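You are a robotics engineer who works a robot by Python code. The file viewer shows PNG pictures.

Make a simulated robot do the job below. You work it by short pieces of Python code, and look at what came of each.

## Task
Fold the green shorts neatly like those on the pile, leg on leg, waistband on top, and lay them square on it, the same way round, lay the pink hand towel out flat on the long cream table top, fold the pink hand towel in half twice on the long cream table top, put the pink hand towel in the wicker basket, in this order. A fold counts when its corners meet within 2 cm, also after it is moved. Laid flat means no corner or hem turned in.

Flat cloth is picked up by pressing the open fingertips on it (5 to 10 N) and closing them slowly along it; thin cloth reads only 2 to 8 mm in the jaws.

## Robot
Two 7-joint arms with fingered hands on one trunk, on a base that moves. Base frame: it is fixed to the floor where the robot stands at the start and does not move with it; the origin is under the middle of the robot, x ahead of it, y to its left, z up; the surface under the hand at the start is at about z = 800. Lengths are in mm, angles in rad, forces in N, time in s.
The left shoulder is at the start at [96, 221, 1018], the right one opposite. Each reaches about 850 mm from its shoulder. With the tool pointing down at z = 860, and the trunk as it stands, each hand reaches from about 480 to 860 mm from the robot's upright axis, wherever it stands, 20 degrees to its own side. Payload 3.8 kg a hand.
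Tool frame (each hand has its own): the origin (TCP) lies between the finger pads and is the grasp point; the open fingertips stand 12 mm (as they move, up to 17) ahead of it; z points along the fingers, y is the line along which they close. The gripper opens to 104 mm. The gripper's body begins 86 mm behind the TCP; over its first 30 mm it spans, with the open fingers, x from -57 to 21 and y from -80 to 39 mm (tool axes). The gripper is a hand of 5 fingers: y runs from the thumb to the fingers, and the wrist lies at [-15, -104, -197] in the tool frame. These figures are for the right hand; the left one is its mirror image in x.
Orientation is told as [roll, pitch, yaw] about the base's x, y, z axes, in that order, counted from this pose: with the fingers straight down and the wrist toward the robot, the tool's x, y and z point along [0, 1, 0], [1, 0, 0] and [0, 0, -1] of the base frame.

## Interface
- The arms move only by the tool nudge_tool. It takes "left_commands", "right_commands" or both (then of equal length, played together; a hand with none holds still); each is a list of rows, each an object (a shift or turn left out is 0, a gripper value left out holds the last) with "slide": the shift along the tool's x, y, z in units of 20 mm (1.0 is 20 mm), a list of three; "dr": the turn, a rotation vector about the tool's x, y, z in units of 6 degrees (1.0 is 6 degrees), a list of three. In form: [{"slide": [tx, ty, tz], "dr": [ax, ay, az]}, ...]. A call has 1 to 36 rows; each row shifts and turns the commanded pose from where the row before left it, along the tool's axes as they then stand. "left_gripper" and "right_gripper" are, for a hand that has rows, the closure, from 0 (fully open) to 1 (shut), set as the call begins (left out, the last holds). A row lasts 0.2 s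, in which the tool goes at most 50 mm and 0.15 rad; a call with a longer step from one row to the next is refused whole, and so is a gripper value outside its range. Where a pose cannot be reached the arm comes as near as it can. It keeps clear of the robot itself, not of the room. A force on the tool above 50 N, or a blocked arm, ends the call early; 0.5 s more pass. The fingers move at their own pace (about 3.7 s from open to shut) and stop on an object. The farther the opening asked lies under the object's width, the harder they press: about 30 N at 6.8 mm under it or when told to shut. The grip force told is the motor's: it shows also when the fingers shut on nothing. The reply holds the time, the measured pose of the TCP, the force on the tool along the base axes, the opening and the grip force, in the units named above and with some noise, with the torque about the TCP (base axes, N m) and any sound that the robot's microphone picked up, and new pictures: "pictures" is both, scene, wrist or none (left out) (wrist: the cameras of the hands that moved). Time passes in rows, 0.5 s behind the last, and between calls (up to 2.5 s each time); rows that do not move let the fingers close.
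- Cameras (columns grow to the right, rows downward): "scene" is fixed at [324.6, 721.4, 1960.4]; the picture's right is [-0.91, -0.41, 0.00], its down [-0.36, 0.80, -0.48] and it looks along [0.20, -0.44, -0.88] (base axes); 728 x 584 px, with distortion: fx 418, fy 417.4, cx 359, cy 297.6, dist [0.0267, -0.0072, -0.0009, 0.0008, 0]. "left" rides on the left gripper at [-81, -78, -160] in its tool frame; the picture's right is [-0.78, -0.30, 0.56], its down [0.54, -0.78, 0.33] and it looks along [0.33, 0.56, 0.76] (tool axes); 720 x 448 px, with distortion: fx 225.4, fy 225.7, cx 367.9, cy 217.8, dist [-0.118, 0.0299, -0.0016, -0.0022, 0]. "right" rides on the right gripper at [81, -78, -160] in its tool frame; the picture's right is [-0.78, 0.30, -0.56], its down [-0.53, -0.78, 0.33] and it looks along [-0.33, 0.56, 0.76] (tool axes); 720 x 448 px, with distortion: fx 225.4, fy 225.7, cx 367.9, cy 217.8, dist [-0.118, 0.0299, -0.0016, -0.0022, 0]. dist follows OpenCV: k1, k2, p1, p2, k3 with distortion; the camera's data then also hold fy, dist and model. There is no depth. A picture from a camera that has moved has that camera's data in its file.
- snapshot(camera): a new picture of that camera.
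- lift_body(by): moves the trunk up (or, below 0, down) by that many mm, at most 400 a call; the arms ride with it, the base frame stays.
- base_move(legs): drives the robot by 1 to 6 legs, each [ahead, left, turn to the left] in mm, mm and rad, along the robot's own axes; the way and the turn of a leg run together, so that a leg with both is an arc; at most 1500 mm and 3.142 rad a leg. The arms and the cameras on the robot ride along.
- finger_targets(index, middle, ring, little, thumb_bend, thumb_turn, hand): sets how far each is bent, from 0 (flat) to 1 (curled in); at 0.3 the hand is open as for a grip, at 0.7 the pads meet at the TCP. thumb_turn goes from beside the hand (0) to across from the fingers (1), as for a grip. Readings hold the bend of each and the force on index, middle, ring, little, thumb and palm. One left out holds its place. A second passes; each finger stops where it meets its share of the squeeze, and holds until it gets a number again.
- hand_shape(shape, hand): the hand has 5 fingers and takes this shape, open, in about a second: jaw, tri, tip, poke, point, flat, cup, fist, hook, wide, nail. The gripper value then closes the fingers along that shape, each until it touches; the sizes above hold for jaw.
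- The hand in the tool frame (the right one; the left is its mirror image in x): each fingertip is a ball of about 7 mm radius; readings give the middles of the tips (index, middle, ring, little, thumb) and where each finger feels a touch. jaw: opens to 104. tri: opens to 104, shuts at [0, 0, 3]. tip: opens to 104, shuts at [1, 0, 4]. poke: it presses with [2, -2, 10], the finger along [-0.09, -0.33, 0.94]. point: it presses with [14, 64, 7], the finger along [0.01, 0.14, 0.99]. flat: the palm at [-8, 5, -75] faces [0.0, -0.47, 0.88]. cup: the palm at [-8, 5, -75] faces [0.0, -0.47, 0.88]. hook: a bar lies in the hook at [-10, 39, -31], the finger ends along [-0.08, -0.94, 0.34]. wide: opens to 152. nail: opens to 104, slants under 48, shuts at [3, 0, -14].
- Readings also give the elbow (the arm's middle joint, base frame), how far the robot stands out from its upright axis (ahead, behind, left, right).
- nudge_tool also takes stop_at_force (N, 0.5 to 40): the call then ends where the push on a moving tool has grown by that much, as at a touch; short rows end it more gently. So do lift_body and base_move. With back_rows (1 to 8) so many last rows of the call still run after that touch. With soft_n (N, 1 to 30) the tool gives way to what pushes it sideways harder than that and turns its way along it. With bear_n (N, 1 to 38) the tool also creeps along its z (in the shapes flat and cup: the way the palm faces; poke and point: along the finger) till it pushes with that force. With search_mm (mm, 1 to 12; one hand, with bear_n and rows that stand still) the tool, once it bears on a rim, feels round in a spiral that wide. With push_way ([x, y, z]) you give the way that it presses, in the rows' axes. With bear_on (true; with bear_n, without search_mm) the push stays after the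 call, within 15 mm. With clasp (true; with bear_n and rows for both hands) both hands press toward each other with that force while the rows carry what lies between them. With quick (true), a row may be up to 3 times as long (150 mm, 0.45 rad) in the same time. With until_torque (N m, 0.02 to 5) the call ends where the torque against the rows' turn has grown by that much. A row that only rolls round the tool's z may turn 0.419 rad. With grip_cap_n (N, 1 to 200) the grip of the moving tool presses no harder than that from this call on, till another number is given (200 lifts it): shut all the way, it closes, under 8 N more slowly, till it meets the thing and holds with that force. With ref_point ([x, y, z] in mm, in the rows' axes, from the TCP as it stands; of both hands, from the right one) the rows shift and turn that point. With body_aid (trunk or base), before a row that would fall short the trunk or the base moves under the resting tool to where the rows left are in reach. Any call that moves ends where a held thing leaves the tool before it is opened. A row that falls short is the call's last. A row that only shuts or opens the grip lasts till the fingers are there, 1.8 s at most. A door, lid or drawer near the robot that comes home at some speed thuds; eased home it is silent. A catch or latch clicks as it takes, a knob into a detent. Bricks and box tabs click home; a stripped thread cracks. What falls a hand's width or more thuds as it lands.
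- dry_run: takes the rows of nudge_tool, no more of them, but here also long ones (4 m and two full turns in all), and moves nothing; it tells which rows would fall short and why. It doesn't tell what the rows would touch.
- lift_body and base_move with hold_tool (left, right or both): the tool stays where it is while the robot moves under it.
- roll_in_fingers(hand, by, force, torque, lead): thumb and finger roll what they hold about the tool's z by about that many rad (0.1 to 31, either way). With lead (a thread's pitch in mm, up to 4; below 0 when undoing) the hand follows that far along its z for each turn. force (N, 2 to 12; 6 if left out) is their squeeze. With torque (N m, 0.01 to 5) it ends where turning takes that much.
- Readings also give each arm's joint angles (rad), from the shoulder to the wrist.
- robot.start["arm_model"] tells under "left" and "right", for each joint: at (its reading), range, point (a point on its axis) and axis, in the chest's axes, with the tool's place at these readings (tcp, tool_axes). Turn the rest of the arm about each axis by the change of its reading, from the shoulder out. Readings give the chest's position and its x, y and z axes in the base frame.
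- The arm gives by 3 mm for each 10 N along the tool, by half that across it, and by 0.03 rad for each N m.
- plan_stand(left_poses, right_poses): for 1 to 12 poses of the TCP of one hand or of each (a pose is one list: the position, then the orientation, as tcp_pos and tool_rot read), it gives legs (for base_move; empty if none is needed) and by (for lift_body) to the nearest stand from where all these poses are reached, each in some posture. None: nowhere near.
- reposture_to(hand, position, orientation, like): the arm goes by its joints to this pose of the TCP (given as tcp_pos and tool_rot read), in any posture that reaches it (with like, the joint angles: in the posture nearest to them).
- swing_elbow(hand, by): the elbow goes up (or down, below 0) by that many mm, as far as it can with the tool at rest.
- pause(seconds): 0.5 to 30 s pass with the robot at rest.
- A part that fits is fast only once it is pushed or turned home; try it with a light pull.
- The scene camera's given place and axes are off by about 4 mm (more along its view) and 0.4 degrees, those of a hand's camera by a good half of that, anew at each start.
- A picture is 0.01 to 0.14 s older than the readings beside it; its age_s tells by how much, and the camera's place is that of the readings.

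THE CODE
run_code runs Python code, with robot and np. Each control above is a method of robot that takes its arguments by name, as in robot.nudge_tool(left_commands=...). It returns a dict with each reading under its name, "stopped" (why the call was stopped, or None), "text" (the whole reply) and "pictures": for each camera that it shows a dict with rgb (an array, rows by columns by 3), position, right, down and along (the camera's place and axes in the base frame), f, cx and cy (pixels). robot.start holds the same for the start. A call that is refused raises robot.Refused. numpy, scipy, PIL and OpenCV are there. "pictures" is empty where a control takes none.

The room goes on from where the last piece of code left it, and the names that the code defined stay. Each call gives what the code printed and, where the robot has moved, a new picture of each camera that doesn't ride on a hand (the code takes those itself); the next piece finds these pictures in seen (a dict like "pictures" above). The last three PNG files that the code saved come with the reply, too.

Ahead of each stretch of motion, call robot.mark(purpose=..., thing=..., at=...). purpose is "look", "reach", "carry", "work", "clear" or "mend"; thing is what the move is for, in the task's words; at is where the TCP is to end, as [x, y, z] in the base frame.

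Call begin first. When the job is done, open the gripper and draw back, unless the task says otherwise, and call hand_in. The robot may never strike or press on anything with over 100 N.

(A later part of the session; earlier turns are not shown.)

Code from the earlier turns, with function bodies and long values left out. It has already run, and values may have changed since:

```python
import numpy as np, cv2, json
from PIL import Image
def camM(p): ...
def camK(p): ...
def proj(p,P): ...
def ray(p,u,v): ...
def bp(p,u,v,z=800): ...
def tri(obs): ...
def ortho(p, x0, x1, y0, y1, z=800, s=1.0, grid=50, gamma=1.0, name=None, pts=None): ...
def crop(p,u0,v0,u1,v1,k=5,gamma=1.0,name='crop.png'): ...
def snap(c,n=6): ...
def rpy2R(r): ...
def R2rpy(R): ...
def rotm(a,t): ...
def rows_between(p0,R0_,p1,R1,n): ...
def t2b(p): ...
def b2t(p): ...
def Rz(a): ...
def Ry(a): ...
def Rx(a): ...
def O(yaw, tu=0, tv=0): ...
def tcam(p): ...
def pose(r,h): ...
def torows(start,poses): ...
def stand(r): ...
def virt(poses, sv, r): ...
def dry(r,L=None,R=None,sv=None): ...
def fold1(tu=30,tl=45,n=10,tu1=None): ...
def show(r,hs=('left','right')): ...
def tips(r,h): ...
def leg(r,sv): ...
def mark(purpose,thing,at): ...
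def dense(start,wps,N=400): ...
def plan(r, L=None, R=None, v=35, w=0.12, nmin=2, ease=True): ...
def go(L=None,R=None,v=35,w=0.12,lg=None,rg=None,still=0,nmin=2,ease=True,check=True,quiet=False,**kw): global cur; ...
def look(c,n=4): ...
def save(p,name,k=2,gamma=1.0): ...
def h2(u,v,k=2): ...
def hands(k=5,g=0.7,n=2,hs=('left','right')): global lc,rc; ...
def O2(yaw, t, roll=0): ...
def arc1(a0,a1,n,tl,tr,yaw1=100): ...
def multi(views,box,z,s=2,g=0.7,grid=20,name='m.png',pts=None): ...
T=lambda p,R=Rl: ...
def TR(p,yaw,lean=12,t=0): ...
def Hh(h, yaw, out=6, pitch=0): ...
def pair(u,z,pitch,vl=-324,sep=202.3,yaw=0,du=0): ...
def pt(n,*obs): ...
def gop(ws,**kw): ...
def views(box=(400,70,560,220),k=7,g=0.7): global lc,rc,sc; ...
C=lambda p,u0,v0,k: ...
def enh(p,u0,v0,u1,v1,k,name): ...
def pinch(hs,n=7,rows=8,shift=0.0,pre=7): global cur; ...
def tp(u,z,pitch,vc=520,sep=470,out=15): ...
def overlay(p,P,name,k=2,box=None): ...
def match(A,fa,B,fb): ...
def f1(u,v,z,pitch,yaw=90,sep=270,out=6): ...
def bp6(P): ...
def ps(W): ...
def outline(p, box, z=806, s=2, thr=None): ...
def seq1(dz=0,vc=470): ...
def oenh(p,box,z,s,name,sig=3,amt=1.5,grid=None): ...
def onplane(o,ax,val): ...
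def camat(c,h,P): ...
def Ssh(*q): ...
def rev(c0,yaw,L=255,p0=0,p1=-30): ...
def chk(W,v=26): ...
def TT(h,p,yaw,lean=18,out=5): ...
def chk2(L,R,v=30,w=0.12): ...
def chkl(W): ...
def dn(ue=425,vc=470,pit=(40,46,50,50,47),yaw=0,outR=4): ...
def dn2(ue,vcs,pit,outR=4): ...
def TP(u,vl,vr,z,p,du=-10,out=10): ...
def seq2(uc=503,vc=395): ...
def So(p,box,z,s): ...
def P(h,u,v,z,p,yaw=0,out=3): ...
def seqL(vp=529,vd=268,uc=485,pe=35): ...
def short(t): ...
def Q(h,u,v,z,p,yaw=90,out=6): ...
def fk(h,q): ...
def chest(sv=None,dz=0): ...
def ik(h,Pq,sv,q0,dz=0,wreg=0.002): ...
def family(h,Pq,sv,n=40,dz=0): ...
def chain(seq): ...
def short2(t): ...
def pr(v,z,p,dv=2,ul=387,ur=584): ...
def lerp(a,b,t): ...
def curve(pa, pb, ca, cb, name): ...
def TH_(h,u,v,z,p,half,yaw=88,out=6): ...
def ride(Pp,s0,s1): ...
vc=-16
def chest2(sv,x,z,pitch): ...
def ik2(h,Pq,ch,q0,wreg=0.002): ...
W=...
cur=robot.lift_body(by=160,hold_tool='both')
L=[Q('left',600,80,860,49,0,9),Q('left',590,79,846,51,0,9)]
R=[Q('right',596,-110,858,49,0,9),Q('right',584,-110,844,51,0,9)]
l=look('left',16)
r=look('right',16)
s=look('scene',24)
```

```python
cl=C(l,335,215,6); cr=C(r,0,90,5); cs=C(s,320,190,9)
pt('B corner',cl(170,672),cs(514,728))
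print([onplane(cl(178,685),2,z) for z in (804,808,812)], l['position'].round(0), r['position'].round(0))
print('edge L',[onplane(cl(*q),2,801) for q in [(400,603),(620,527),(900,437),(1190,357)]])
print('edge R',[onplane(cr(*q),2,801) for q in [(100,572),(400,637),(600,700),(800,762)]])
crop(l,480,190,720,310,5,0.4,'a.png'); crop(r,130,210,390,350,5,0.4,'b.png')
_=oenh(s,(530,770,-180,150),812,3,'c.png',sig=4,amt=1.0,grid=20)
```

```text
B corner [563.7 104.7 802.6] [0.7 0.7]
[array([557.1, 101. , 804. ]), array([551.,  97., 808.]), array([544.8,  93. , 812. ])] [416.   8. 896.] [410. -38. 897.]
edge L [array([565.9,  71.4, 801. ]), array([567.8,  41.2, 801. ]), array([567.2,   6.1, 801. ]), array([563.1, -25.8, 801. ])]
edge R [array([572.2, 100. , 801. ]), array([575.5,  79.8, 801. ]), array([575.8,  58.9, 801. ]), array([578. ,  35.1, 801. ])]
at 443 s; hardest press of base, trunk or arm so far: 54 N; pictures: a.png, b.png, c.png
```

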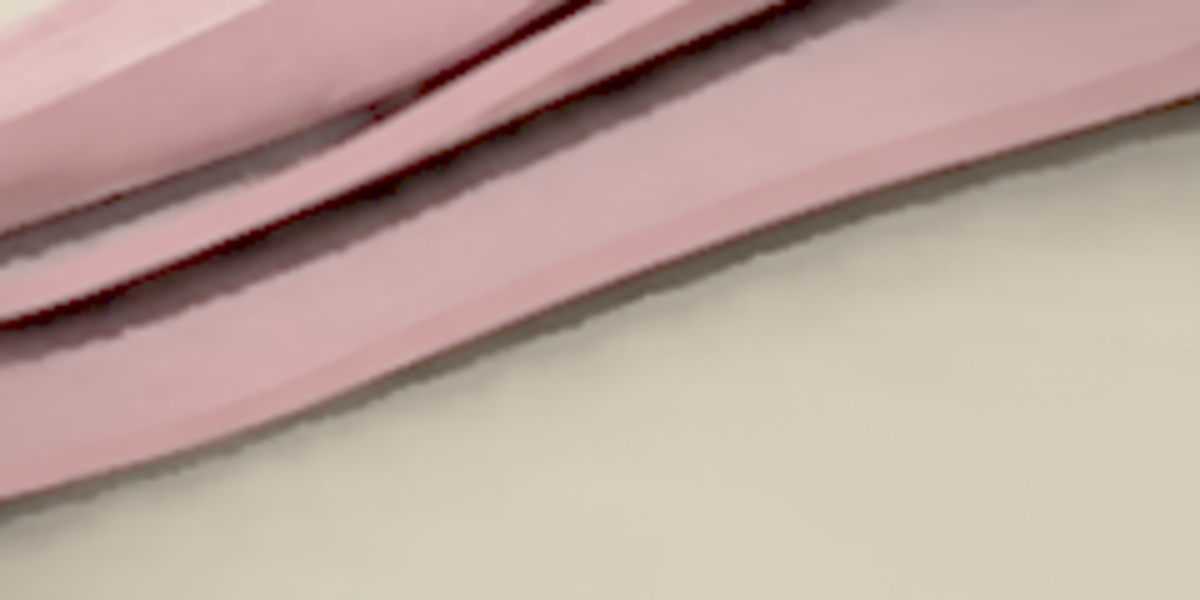

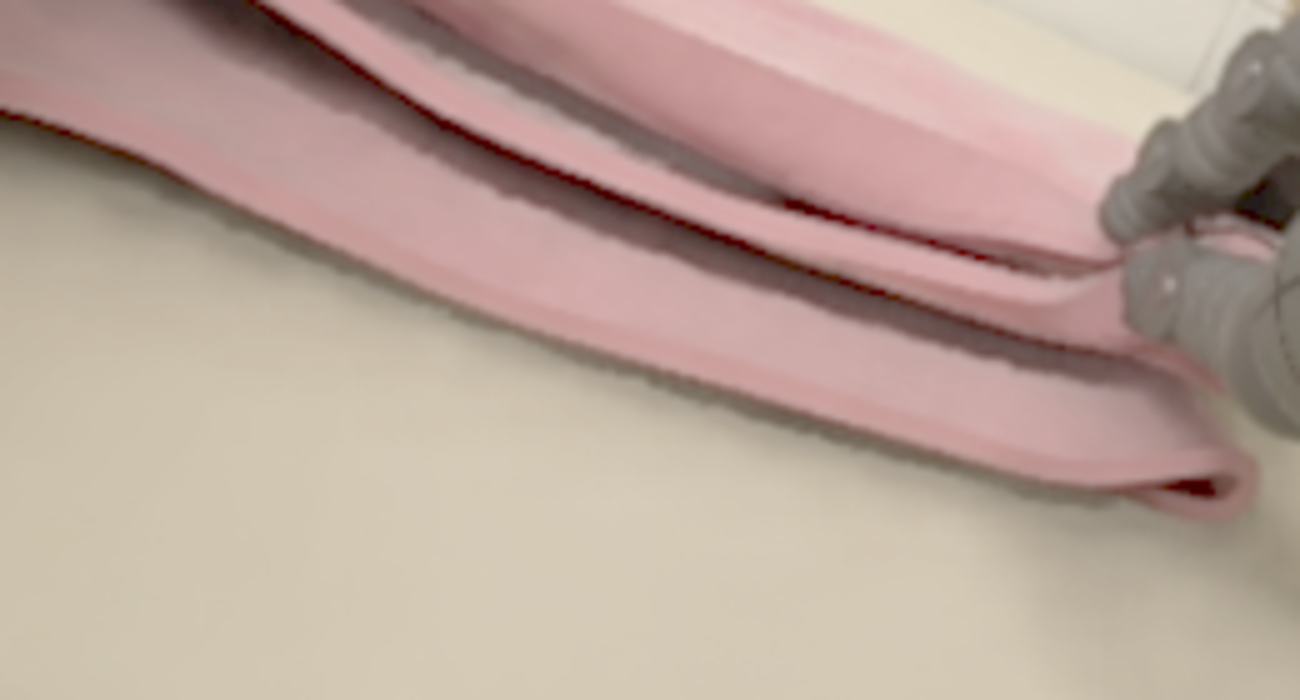

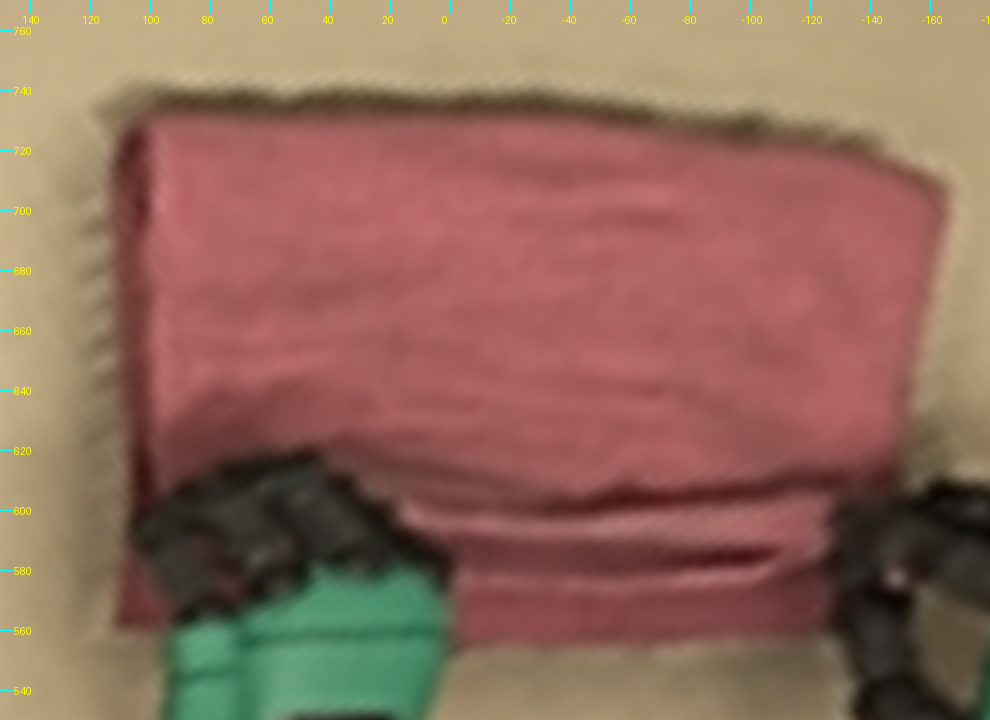

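```python
print([np.round(proj(s,np.array([u,v,0.])),0).tolist() for u,v in [(-400,30),(-620,30),(-620,-270),(-620,330),(-700,30)]])
print('wall corner',bp(s,622,217,0).round(0),bp(s,728,100,0).round(0))
S=stand(cur); vc=-14
up=[f1(600,vc,920,42,0,189,9),f1(590,vc,1030,34,0,189,9),f1(550,vc,1115,28,0,189,9),f1(485,vc,1160,24,0,189,9)]
print(chk(up,28))
Sb=(S[0]-250,S[1],S[2]); Sf=(-70,S[1],S[2])
wipe=[f1(235,vc,1160,24,0,189,9),f1(232,vc,1050,24,0,189,9),f1(340,vc,990,20,0,190,9),f1(505,vc,930,18,0,190,9)]
print(chain([(w,S) for w in up]+[(w,Sb) for w in wipe]))
```

```text
[[567.0, 456.0], [618.0, 485.0], [636.0, 424.0], [596.0, 555.0], [637.0, 497.0]]
wall corner [ -226. -1446.     0.] [ -546. -2886.     0.]
every row is in reach
every row is in reach
at 443 s; hardest press of base, trunk or arm so far: 54 N; pictures: scene
```

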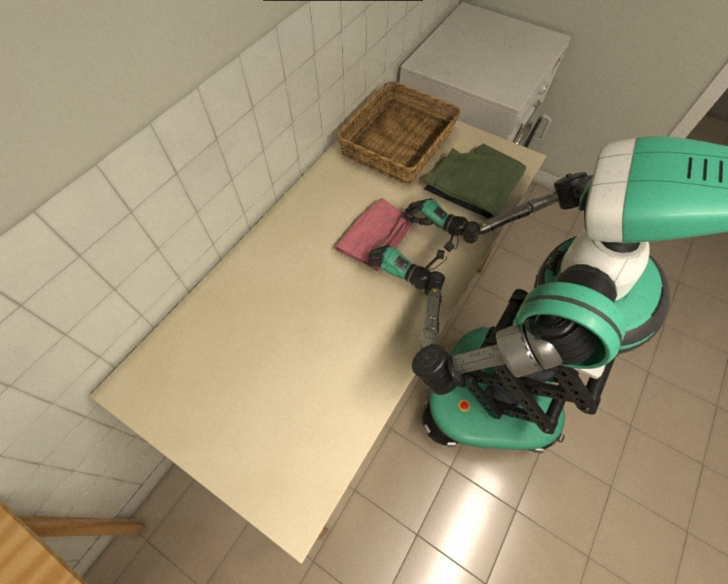

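```python
mark('mend','pink hand towel',(235,vc,1160))
go(L=[w[0] for w in up],R=[w[1] for w in up],v=24,w=0.1,quiet=True)
s1=look('scene',6)
sc=stand(cur)
cur=robot.base_move(legs=[leg(cur,(sc[0]-252,sc[1],sc[2]))])
show(cur)
l=look('left',8); r=look('right',8); s=look('scene',12)
crop(s1,370,170,500,300,7,0.7,'a.png')
crop(s,440,200,580,340,7,0.7,'c.png')
Image.fromarray(np.vstack([l['rgb'],r['rgb']]).astype(np.uint8)).save('b.png')
```

```text
t 450.6 stopped None stand [-240.5   32.4   -0.5] chest z 1188.7
  left p [ 232.    82.1 1161.1] z [ 0.41 -0.14 -0.9 ] y [0.91 0.06 0.41] F [-0.1 -0.  -1.2] w 0.0 g 30.0 ff [0.0, 0.1, 0.0, 0.0, 0.0, 0.1] elb [  44.  415. 1151.]
  right p [ 231.6 -107.3 1160.6] z [ 0.41  0.14 -0.9 ] y [ 0.91 -0.07  0.41] F [-0.2  0.8  0.1] w 0.0 g 29.5 ff [0.0, 0.1, 0.0, 0.0, 0.0, 0.0] elb [ -25. -416. 1128.]
  > hardest press of base, trunk or arm so far: 54 N
  > stops so far: 1
at 455 s; hardest press of base, trunk or arm so far: 54 N; pictures: scene, a.png, c.png, b.png
```

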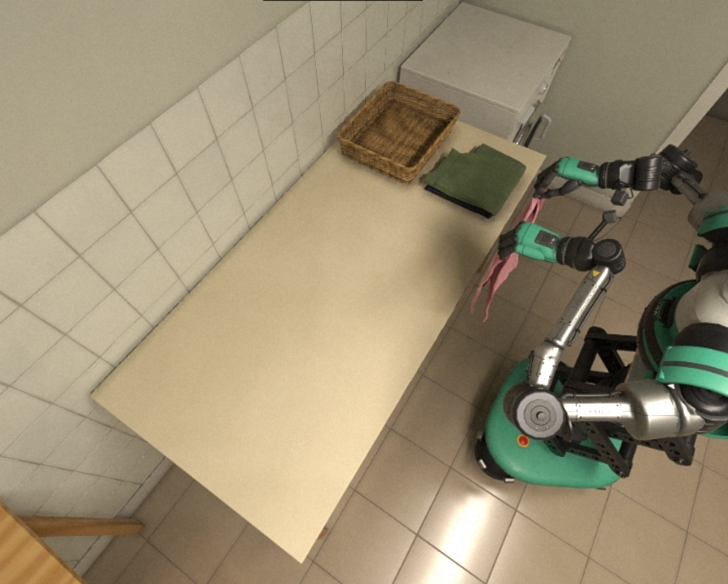

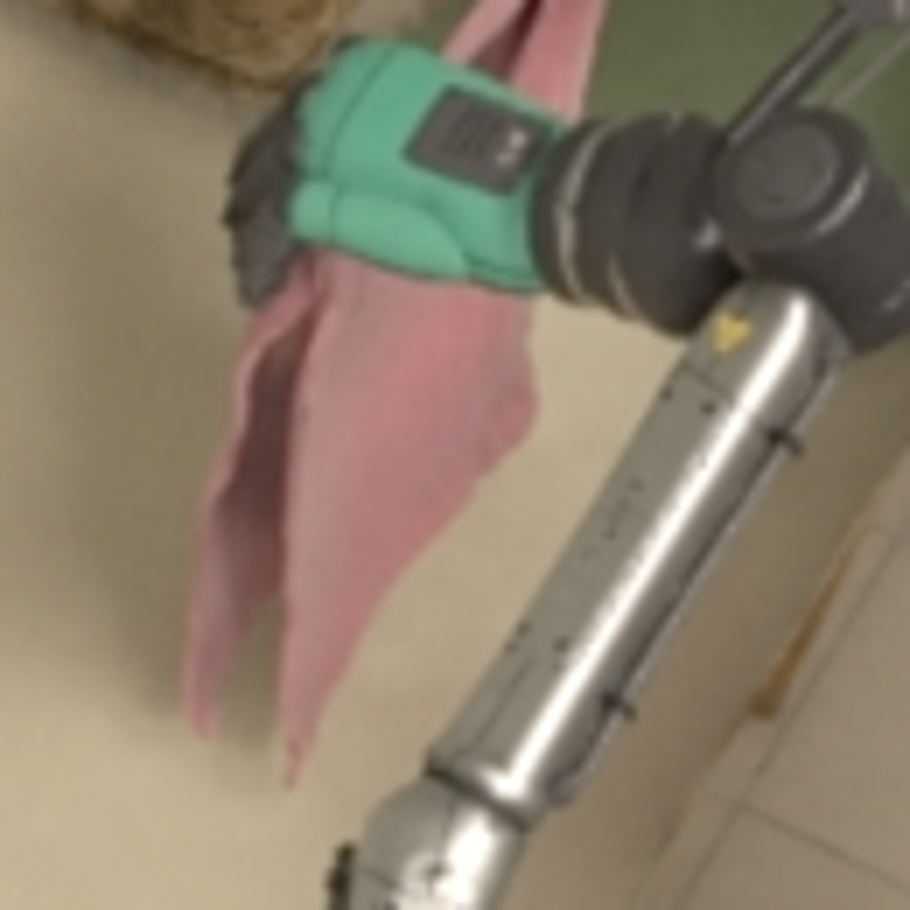

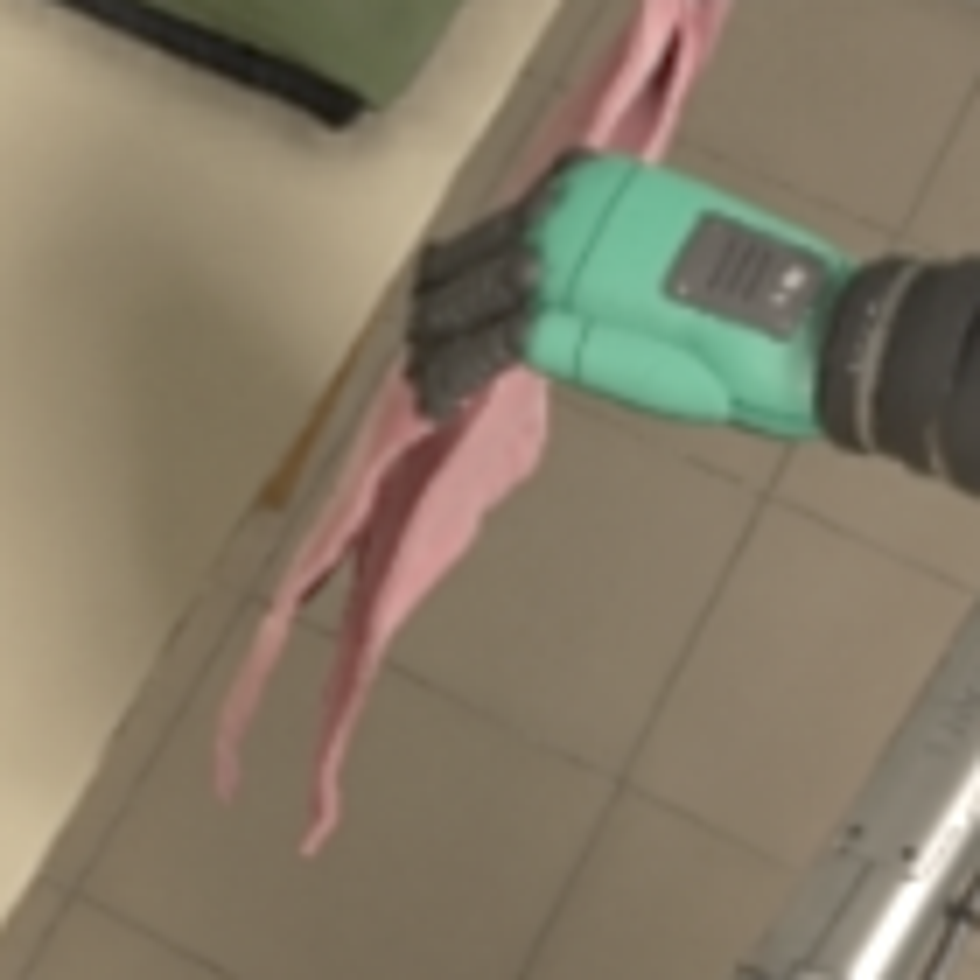

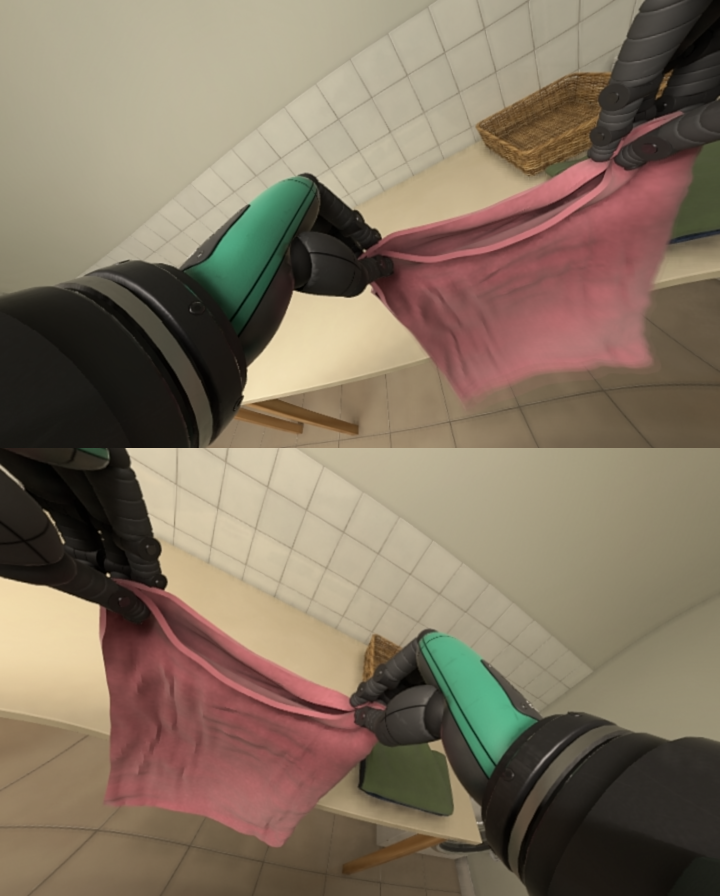

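```python
cs=C(s,440,200,7)
print('A',onplane(cs(225,800),1,106),'B',onplane(cs(307,855),1,106))
vc=-13
wipe=[f1(232,vc,1055,24,0,189,9),f1(270,vc,1015,22,0,189,9),f1(370,vc,975,19,0,190,9),f1(505,vc,930,16,0,190,9)]
t=chk(wipe,20); print(t)
if 'short' not in t:
    mark('work','pink hand towel',(690,vc,930))
    go(L=[w[0] for w in wipe],R=[w[1] for w in wipe],v=20,w=0.1,quiet=True)
    s1=look('scene',8)
    sc=stand(cur)
    cur=robot.base_move(legs=[leg(cur,(sc[0]+190,sc[1],sc[2]))])
    show(cur)
    s=look('scene',24)
    crop(s1,380,170,540,330,6,0.7,'a.png')
    crop(s,350,170,500,310,7,0.7,'b.png')
    _=oenh(s,(370,720,-200,160),808,3,'c.png',sig=5,amt=1.2,grid=20)
```

```text
A [233.2 106.  841.3] B [192.8 106.  832.1]
every row is in reach
t 463.4 stopped None stand [-53.   32.1  -0.6] chest z 1189.0
  left p [696.3  79.3 929.8] z [ 0.27 -0.15 -0.95] y [0.96 0.04 0.27] F [ 0.1  0.1 -0.5] w 0.0 g 29.7 ff [0.0, 0.0, 0.1, 0.0, 0.0, 0.1] elb [ 268.  301. 1096.]
  right p [ 695.6 -109.9  929.4] z [ 0.28  0.15 -0.95] y [ 0.96 -0.05  0.27] F [-0.4  0.6  0.1] w 0.0 g 30.0 ff [0.0, 0.0, 0.0, 0.0, 0.0, 0.1] elb [ 242. -286. 1074.]
  > hardest press of base, trunk or arm so far: 54 N
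  > stops so far: 1
at 463 s; hardest press of base, trunk or arm so far: 54 N; pictures: scene, a.png, b.png, c.png
```

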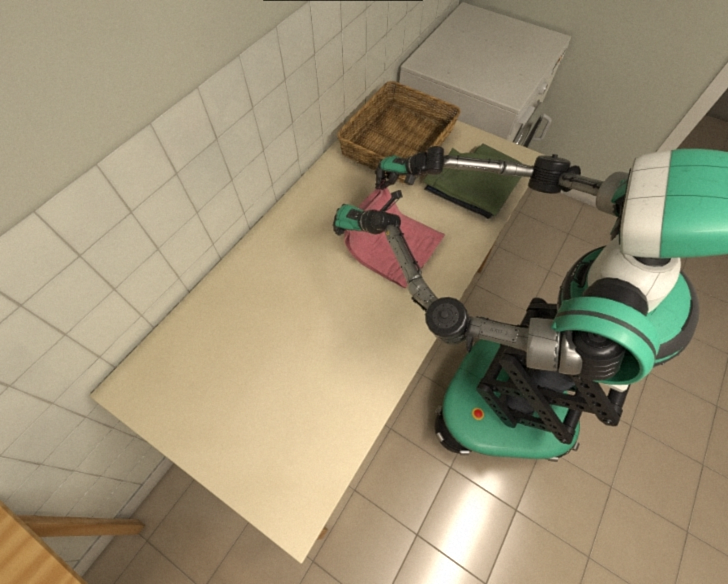

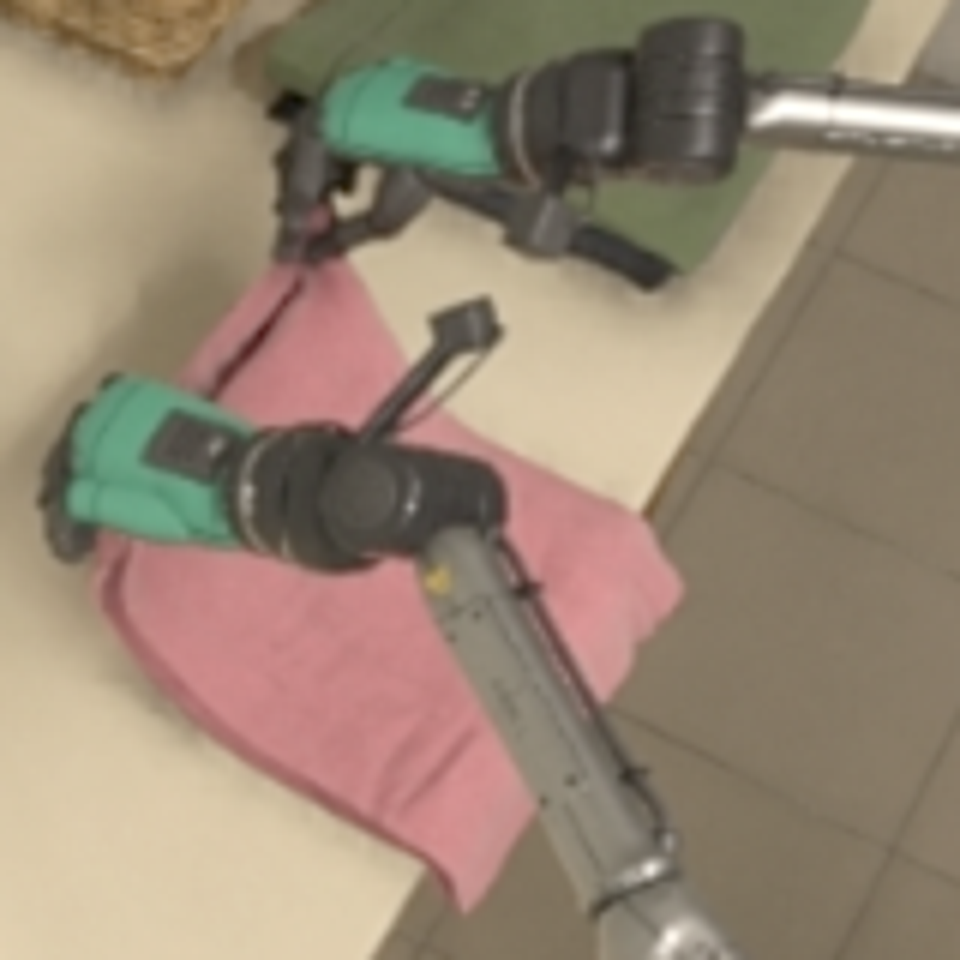

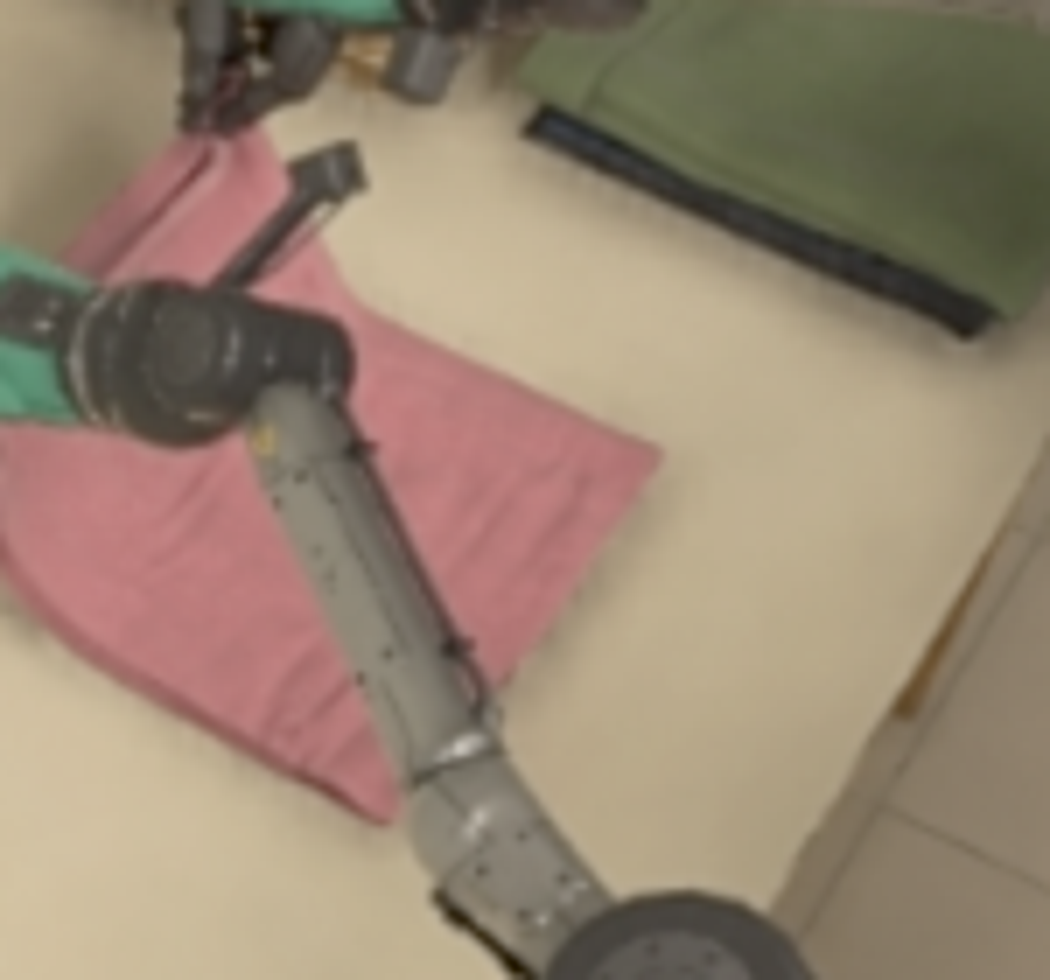

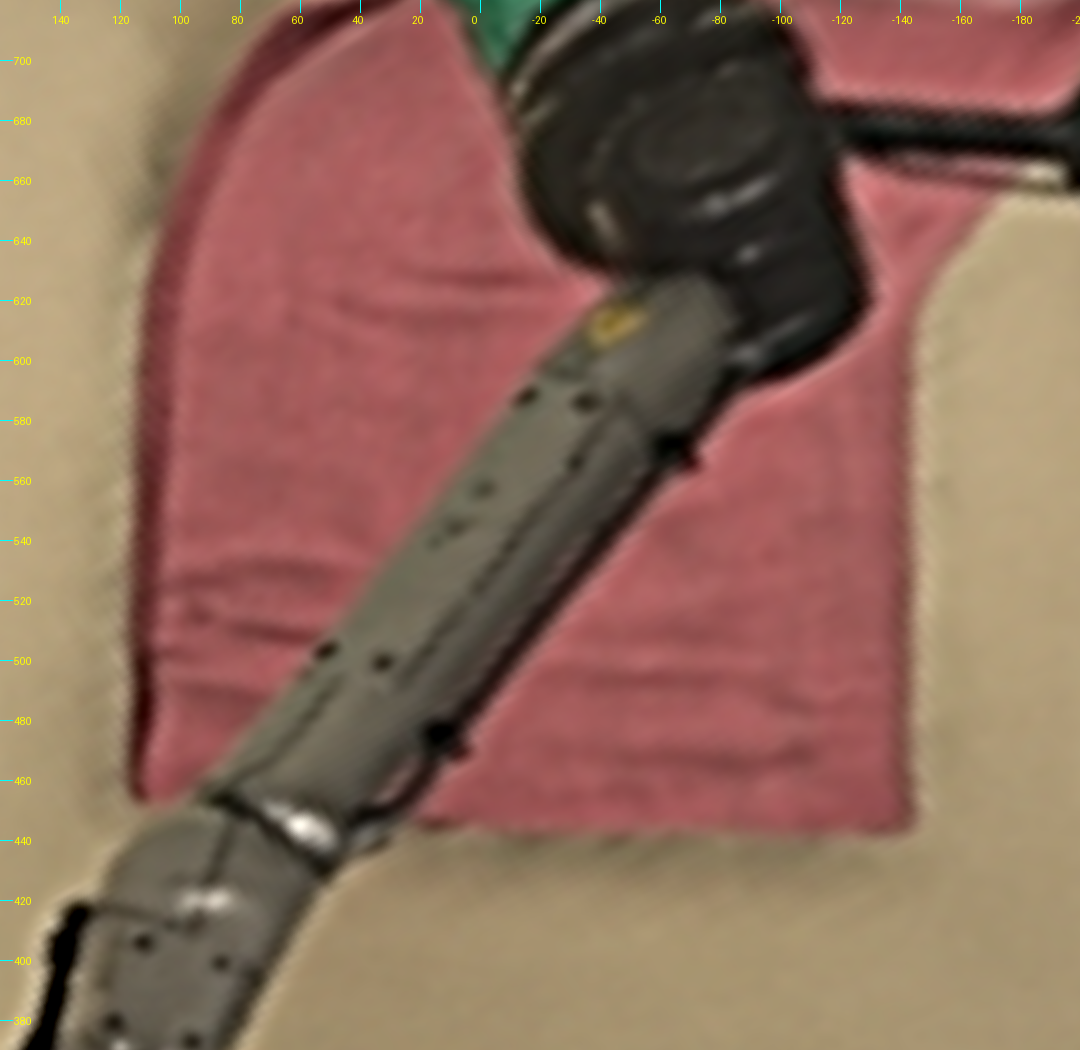

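```python
vc=-12
W=[f1(655,vc,955,18,0,189,9),f1(600,vc,955,24,0,189,9),f1(540,vc,922,34,-1,189,9),f1(492,vc,880,45,-2,189,9),f1(474,vc,856,50,-3,189,9)]
print(chk(W,20))
mark('work','pink hand towel',(465,vc,846))
go(L=[w[0] for w in W],R=[w[1] for w in W],v=20,w=0.1)
l=look('left',16); r=look('right',16); s=look('scene',24)
Image.fromarray(np.vstack([l['rgb'],r['rgb']]).astype(np.uint8)).save('a.png')
crop(l,335,215,535,375,6,0.45,'b.png')
_=oenh(s,(410,660,-180,150),812,3,'c.png',sig=4,amt=1.0,grid=20)
```

```text
every row is in reach
t 467.0 stopped None stand [-52.8  32.1  -0.6] chest z 1188.9
  left p [478.9  82.3 855.9] z [ 0.76 -0.14 -0.64] y [0.65 0.08 0.75] F [ 0.   0.6 -0.5] w 0.0 g 30.2 ff [0.1, 0.0, 0.0, 0.0, 0.0, 0.0] elb [147. 412. 992.]
  right p [ 469.8 -106.7  855.5] z [ 0.77  0.06 -0.64] y [ 0.64 -0.15  0.75] F [0.1 0.4 0.2] w 0.0 g 30.2 ff [0.0, 0.0, 0.0, 0.0, 0.1, 0.0] elb [  60. -376.  971.]
  > left joints allow a turn about the tool's z of: [2.269, -2.443]
  > right joints allow a turn about the tool's z of: [2.443, -2.094]
  > hardest press of base, trunk or arm so far: 54 N
  > stops so far: 1
at 467 s; hardest press of base, trunk or arm so far: 54 N; pictures: scene, a.png, b.png, c.png
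```

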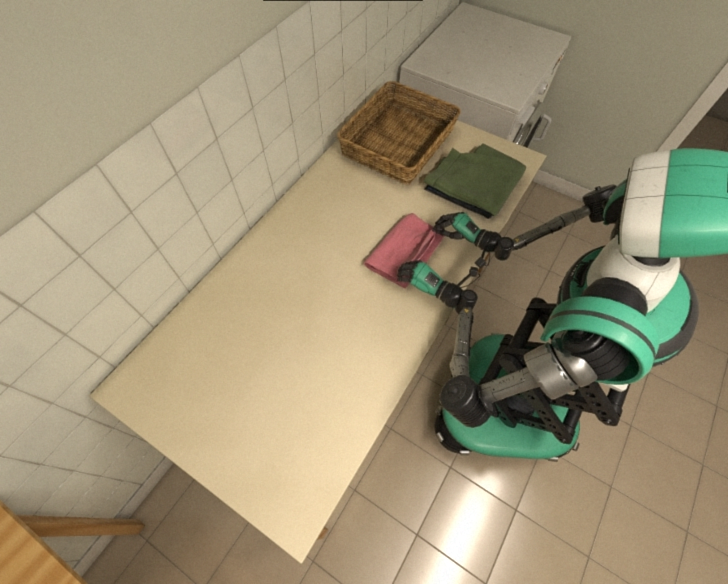

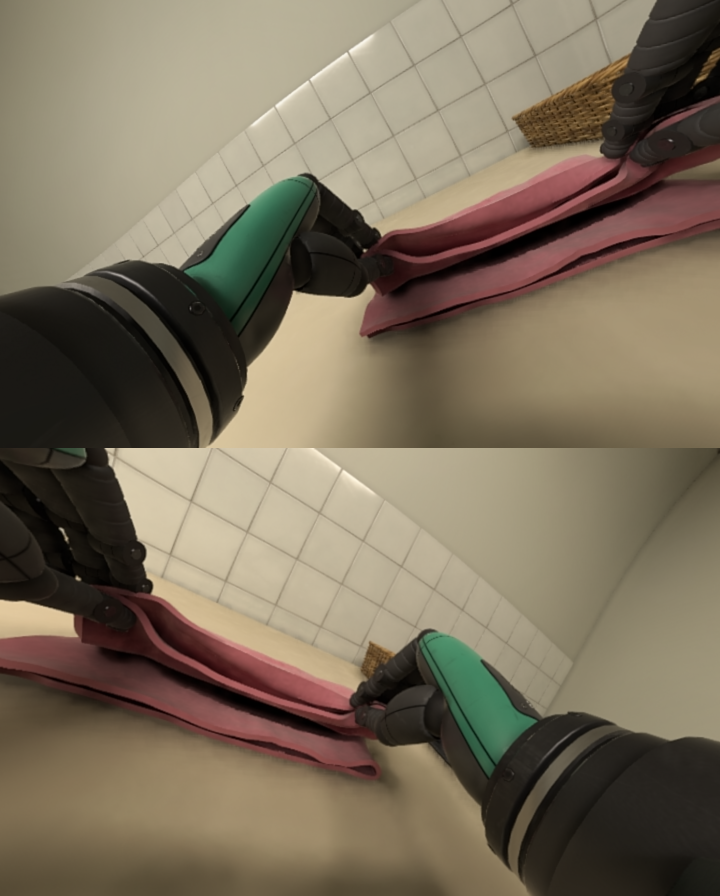

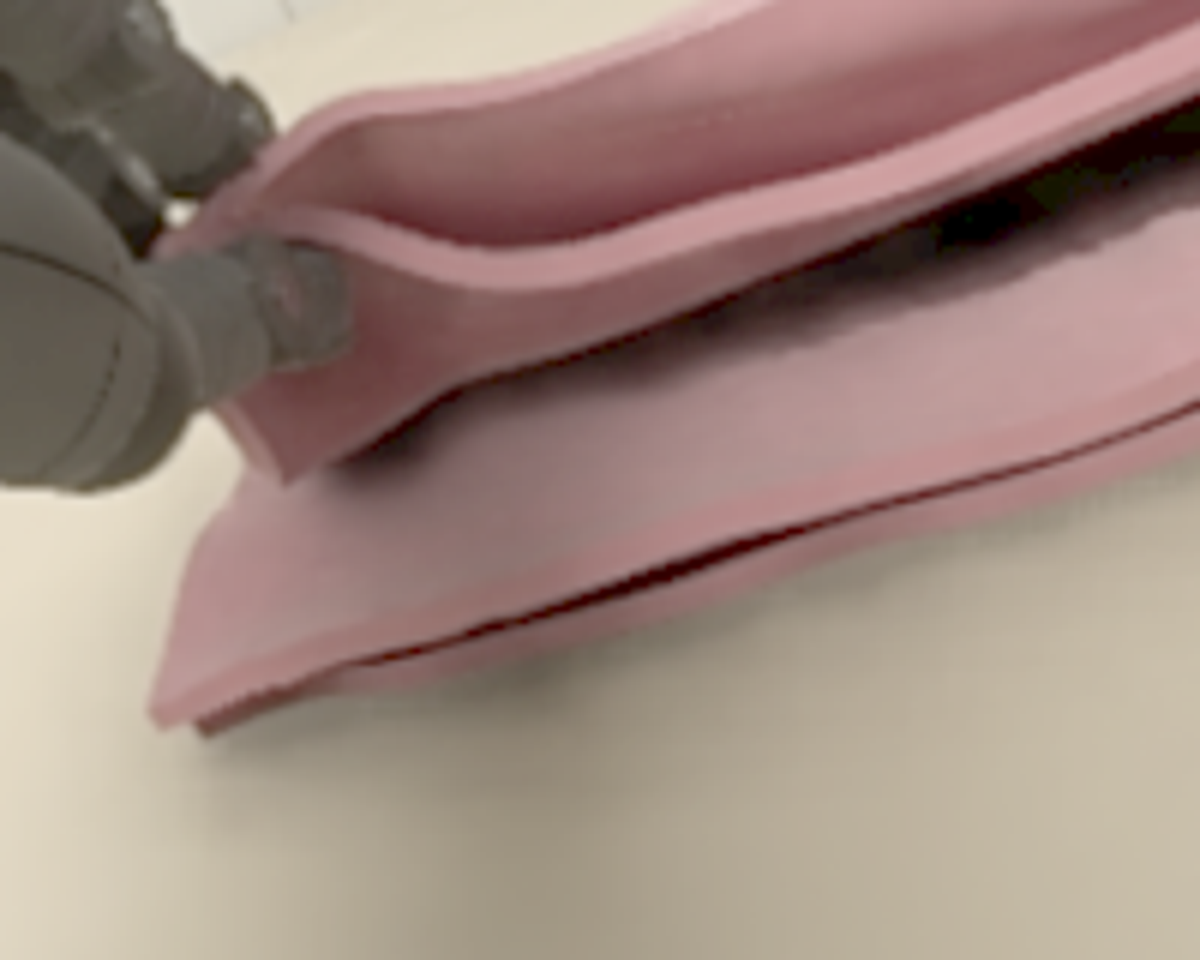

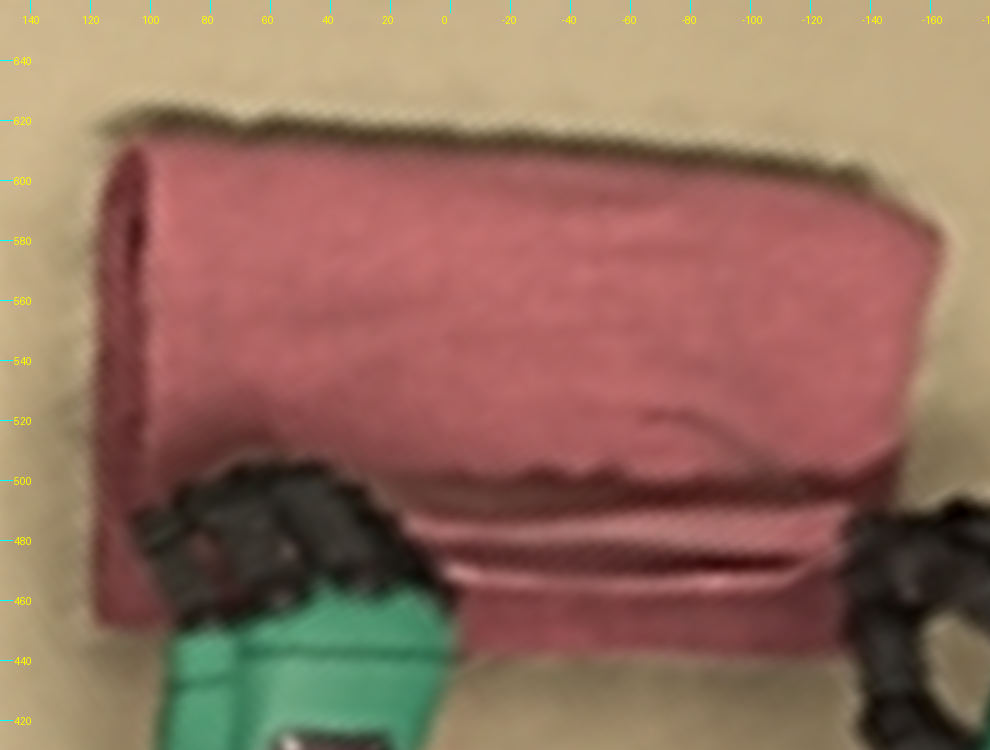

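```python
cl=C(l,335,215,6)
print('A',[onplane(cl(203,738),2,z) for z in (801,804,807)],'B',[onplane(cl(160,727),2,z) for z in (808,811,814)])
print('C hem kink',[onplane(cl(287,485),1,v) for v in (105,110)])
print('fold end',[onplane((r,372,331),2,z) for z in (801,804)])
cs=C(s,0,0,1)
L=[Q('left',473,85,843,52,-3,9)]; R=[Q('right',459,-104,843,52,-3,9)]
print(chk2(L,R,6,0.08))
print(chk2(L+[Q('left',420,85,846,52,-3,9)],R+[Q('right',408,-104,846,52,-3,9)],10,0.08))
go(L=L,R=R,v=6,w=0.08)
l=look('left',16); r=look('right',16); s=look('scene',24)
Image.fromarray(np.vstack([l['rgb'],r['rgb']]).astype(np.uint8)).save('a.png')
crop(r,0,90,220,250,5,0.45,'b.png')
_=oenh(s,(410,660,-180,150),812,3,'c.png',sig=4,amt=1.0,grid=20)
```

```text
A [array([452. , 109.3, 801. ]), array([447.9, 106.9, 804. ]), array([443.7, 104.5, 807. ])] B [array([447.2, 111.3, 808. ]), array([442.9, 108.6, 811. ]), array([438.7, 106. , 814. ])]
C hem kink [array([513.6, 105. , 801.2]), array([526.2, 110. , 794.8])]
fold end [array([ 450.9, -138.5,  801. ]), array([ 446.8, -135.4,  804. ])]
5 every row is in reach
10 every row is in reach
t 468.4 stopped None stand [-52.8  32.1  -0.6] chest z 1188.8
  left p [473.6  85.3 842.2] z [ 0.78 -0.13 -0.61] y [0.62 0.1  0.78] F [ 0.1  0.2 -0.2] w 0.0 g 30.5 ff [0.0, 0.0, 0.0, 0.1, 0.1, 0.1] elb [142. 407. 984.]
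  right p [ 459.6 -104.5  843.3] z [ 0.79  0.06 -0.61] y [ 0.61 -0.15  0.78] F [-0.2  0.8  0.1] w 0.0 g 30.1 ff [0.0, 0.0, 0.1, 0.0, 0.1, 0.0] elb [  54. -373.  965.]
  > left joints allow a turn about the tool's z of: [2.269, -2.443]
  > right joints allow a turn about the tool's z of: [2.443, -2.094]
  > hardest press of base, trunk or arm so far: 54 N
  > stops so far: 1
at 468 s; hardest press of base, trunk or arm so far: 54 N; pictures: scene, a.png, b.png, c.png
```

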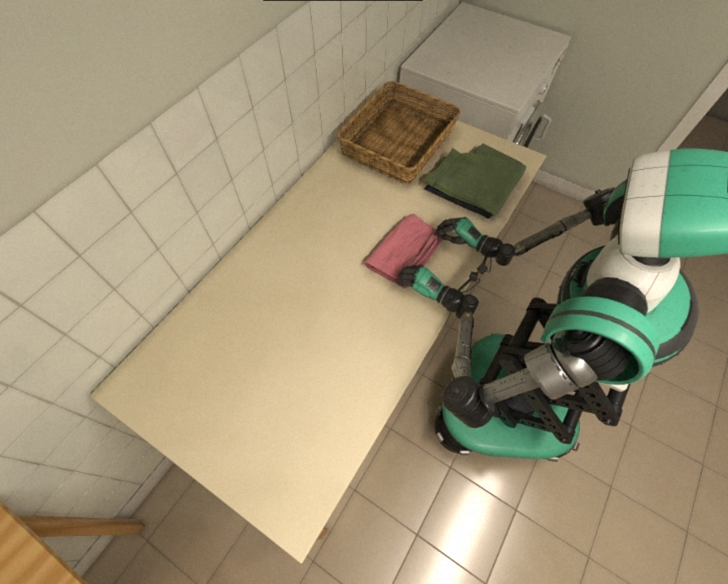

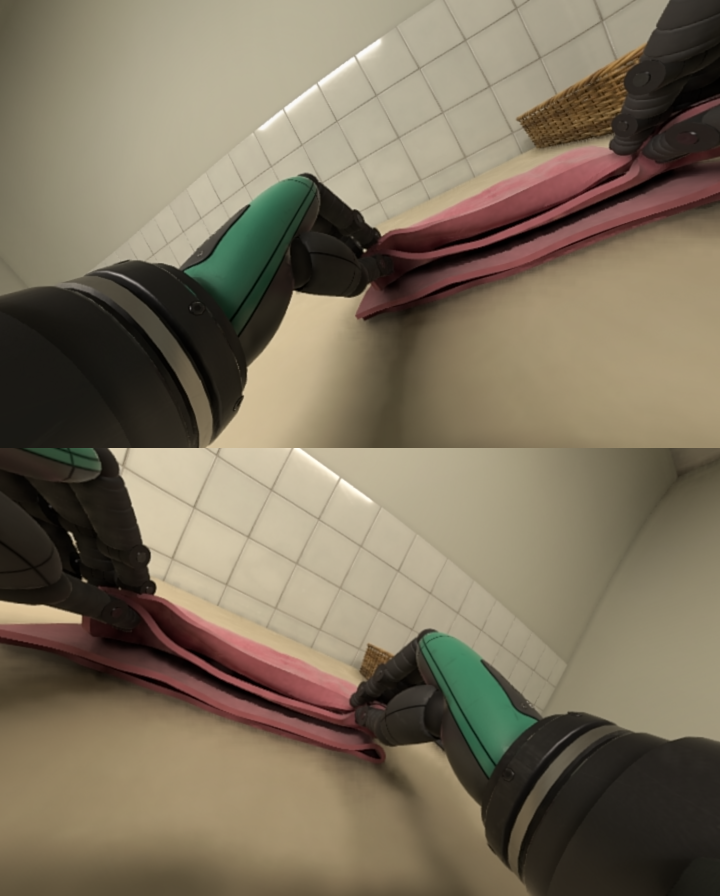

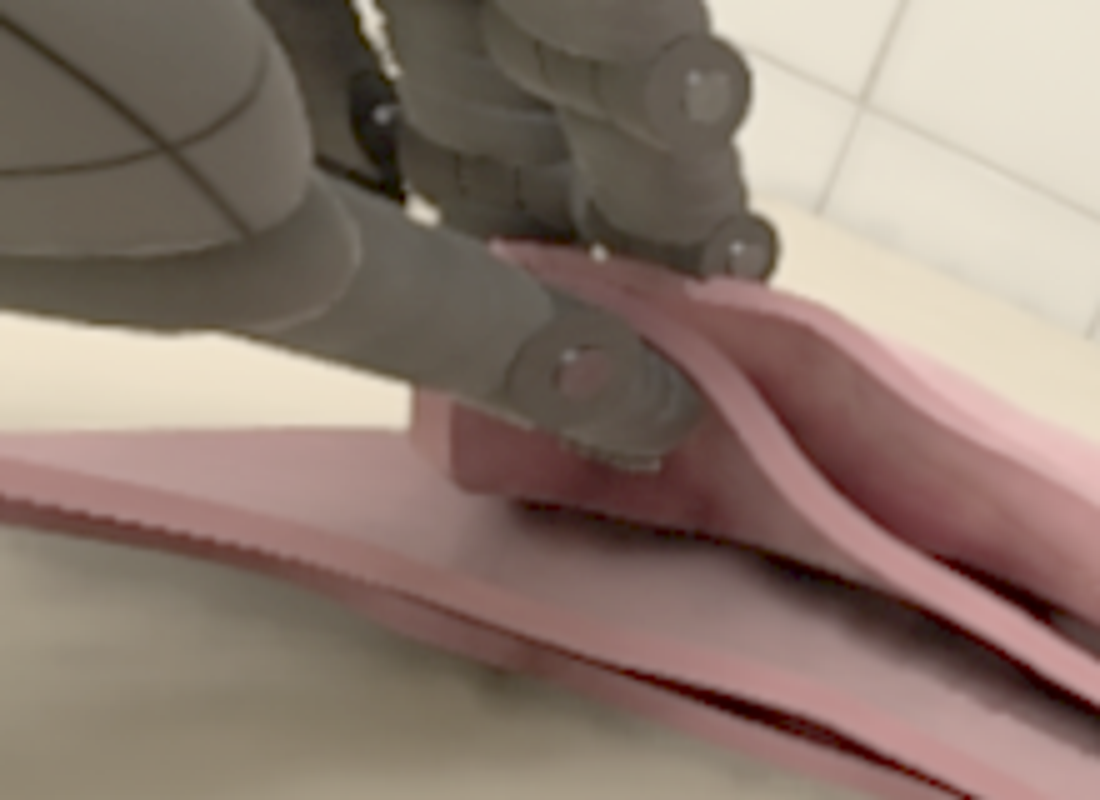

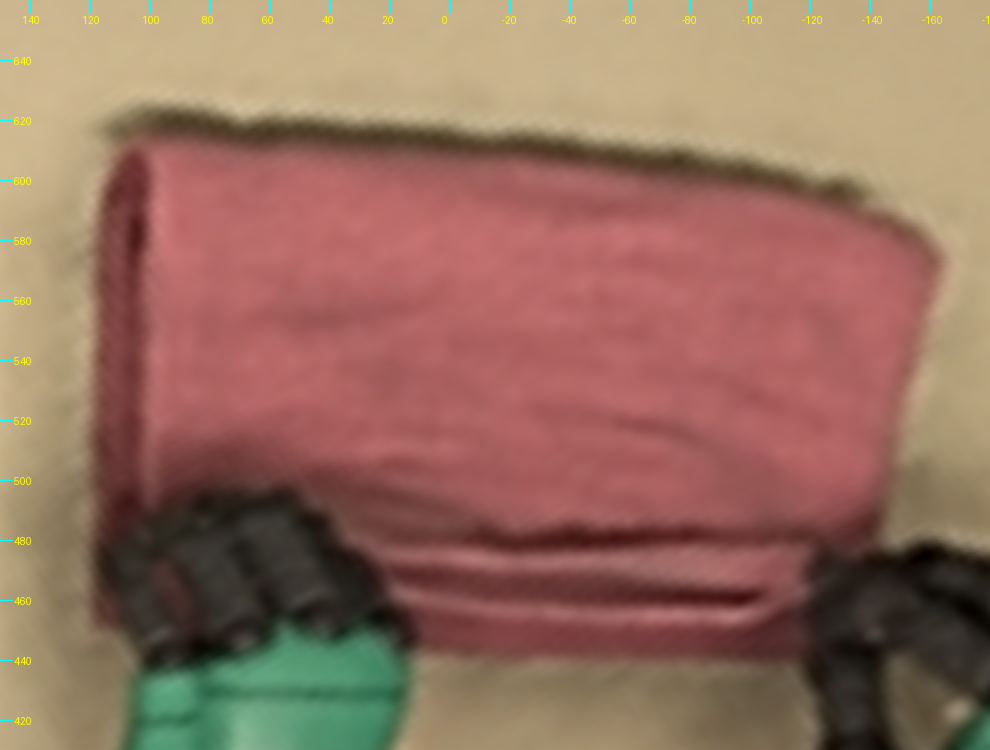

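```python
go(L=[Q('left',468.5,85,842,52,-3,9)],R=[Q('right',456.5,-104,843,52,-3,9)],v=5,quiet=True)
mark('clear','pink hand towel',(415,85,848))
rows=[dict(slide=[0,1.2/20,0])]*4+[{}]
cur=robot.nudge_tool(left_commands=rows,right_commands=rows,left_gripper=0.72,right_gripper=0.72)
L=[Q('left',418,86,848,52,-3,9)]; R=[Q('right',408,-103,848,52,-3,9)]
go(L=L,R=R,v=12)
l=look('left',16); r=look('right',16); s=look('scene',24)
crop(l,335,100,720,320,3,0.5,'a.png')
crop(r,0,90,420,320,3,0.5,'b.png')
_=oenh(s,(410,660,-180,150),815,3,'c.png',sig=4,amt=1.0,grid=20)
```

```text
t 472.8 stopped None stand [-52.8  32.1  -0.6] chest z 1189.7
  left p [418.1  85.6 847.6] z [ 0.78 -0.14 -0.61] y [0.62 0.09 0.78] F [-0.   0.8 -0.7] w 30.0 g 0.1 ff [0.0, 0.1, 0.0, 0.0, 0.1, 0.0] elb [121. 422. 984.]
  right p [ 408.1 -102.9  847.9] z [ 0.79  0.06 -0.61] y [ 0.61 -0.16  0.78] F [ 0.2 -0.2  0.3] w 29.2 g 0.0 ff [0.0, 0.0, 0.0, 0.0, 0.0, 0.0] elb [  31. -388.  973.]
  > left joints allow a turn about the tool's z of: [2.269, -2.443]
  > right joints allow a turn about the tool's z of: [2.269, -2.269]
  > hardest press of base, trunk or arm so far: 54 N
  > stops so far: 1
at 473 s; hardest press of base, trunk or arm so far: 54 N; pictures: scene, a.png, b.png, c.png
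```

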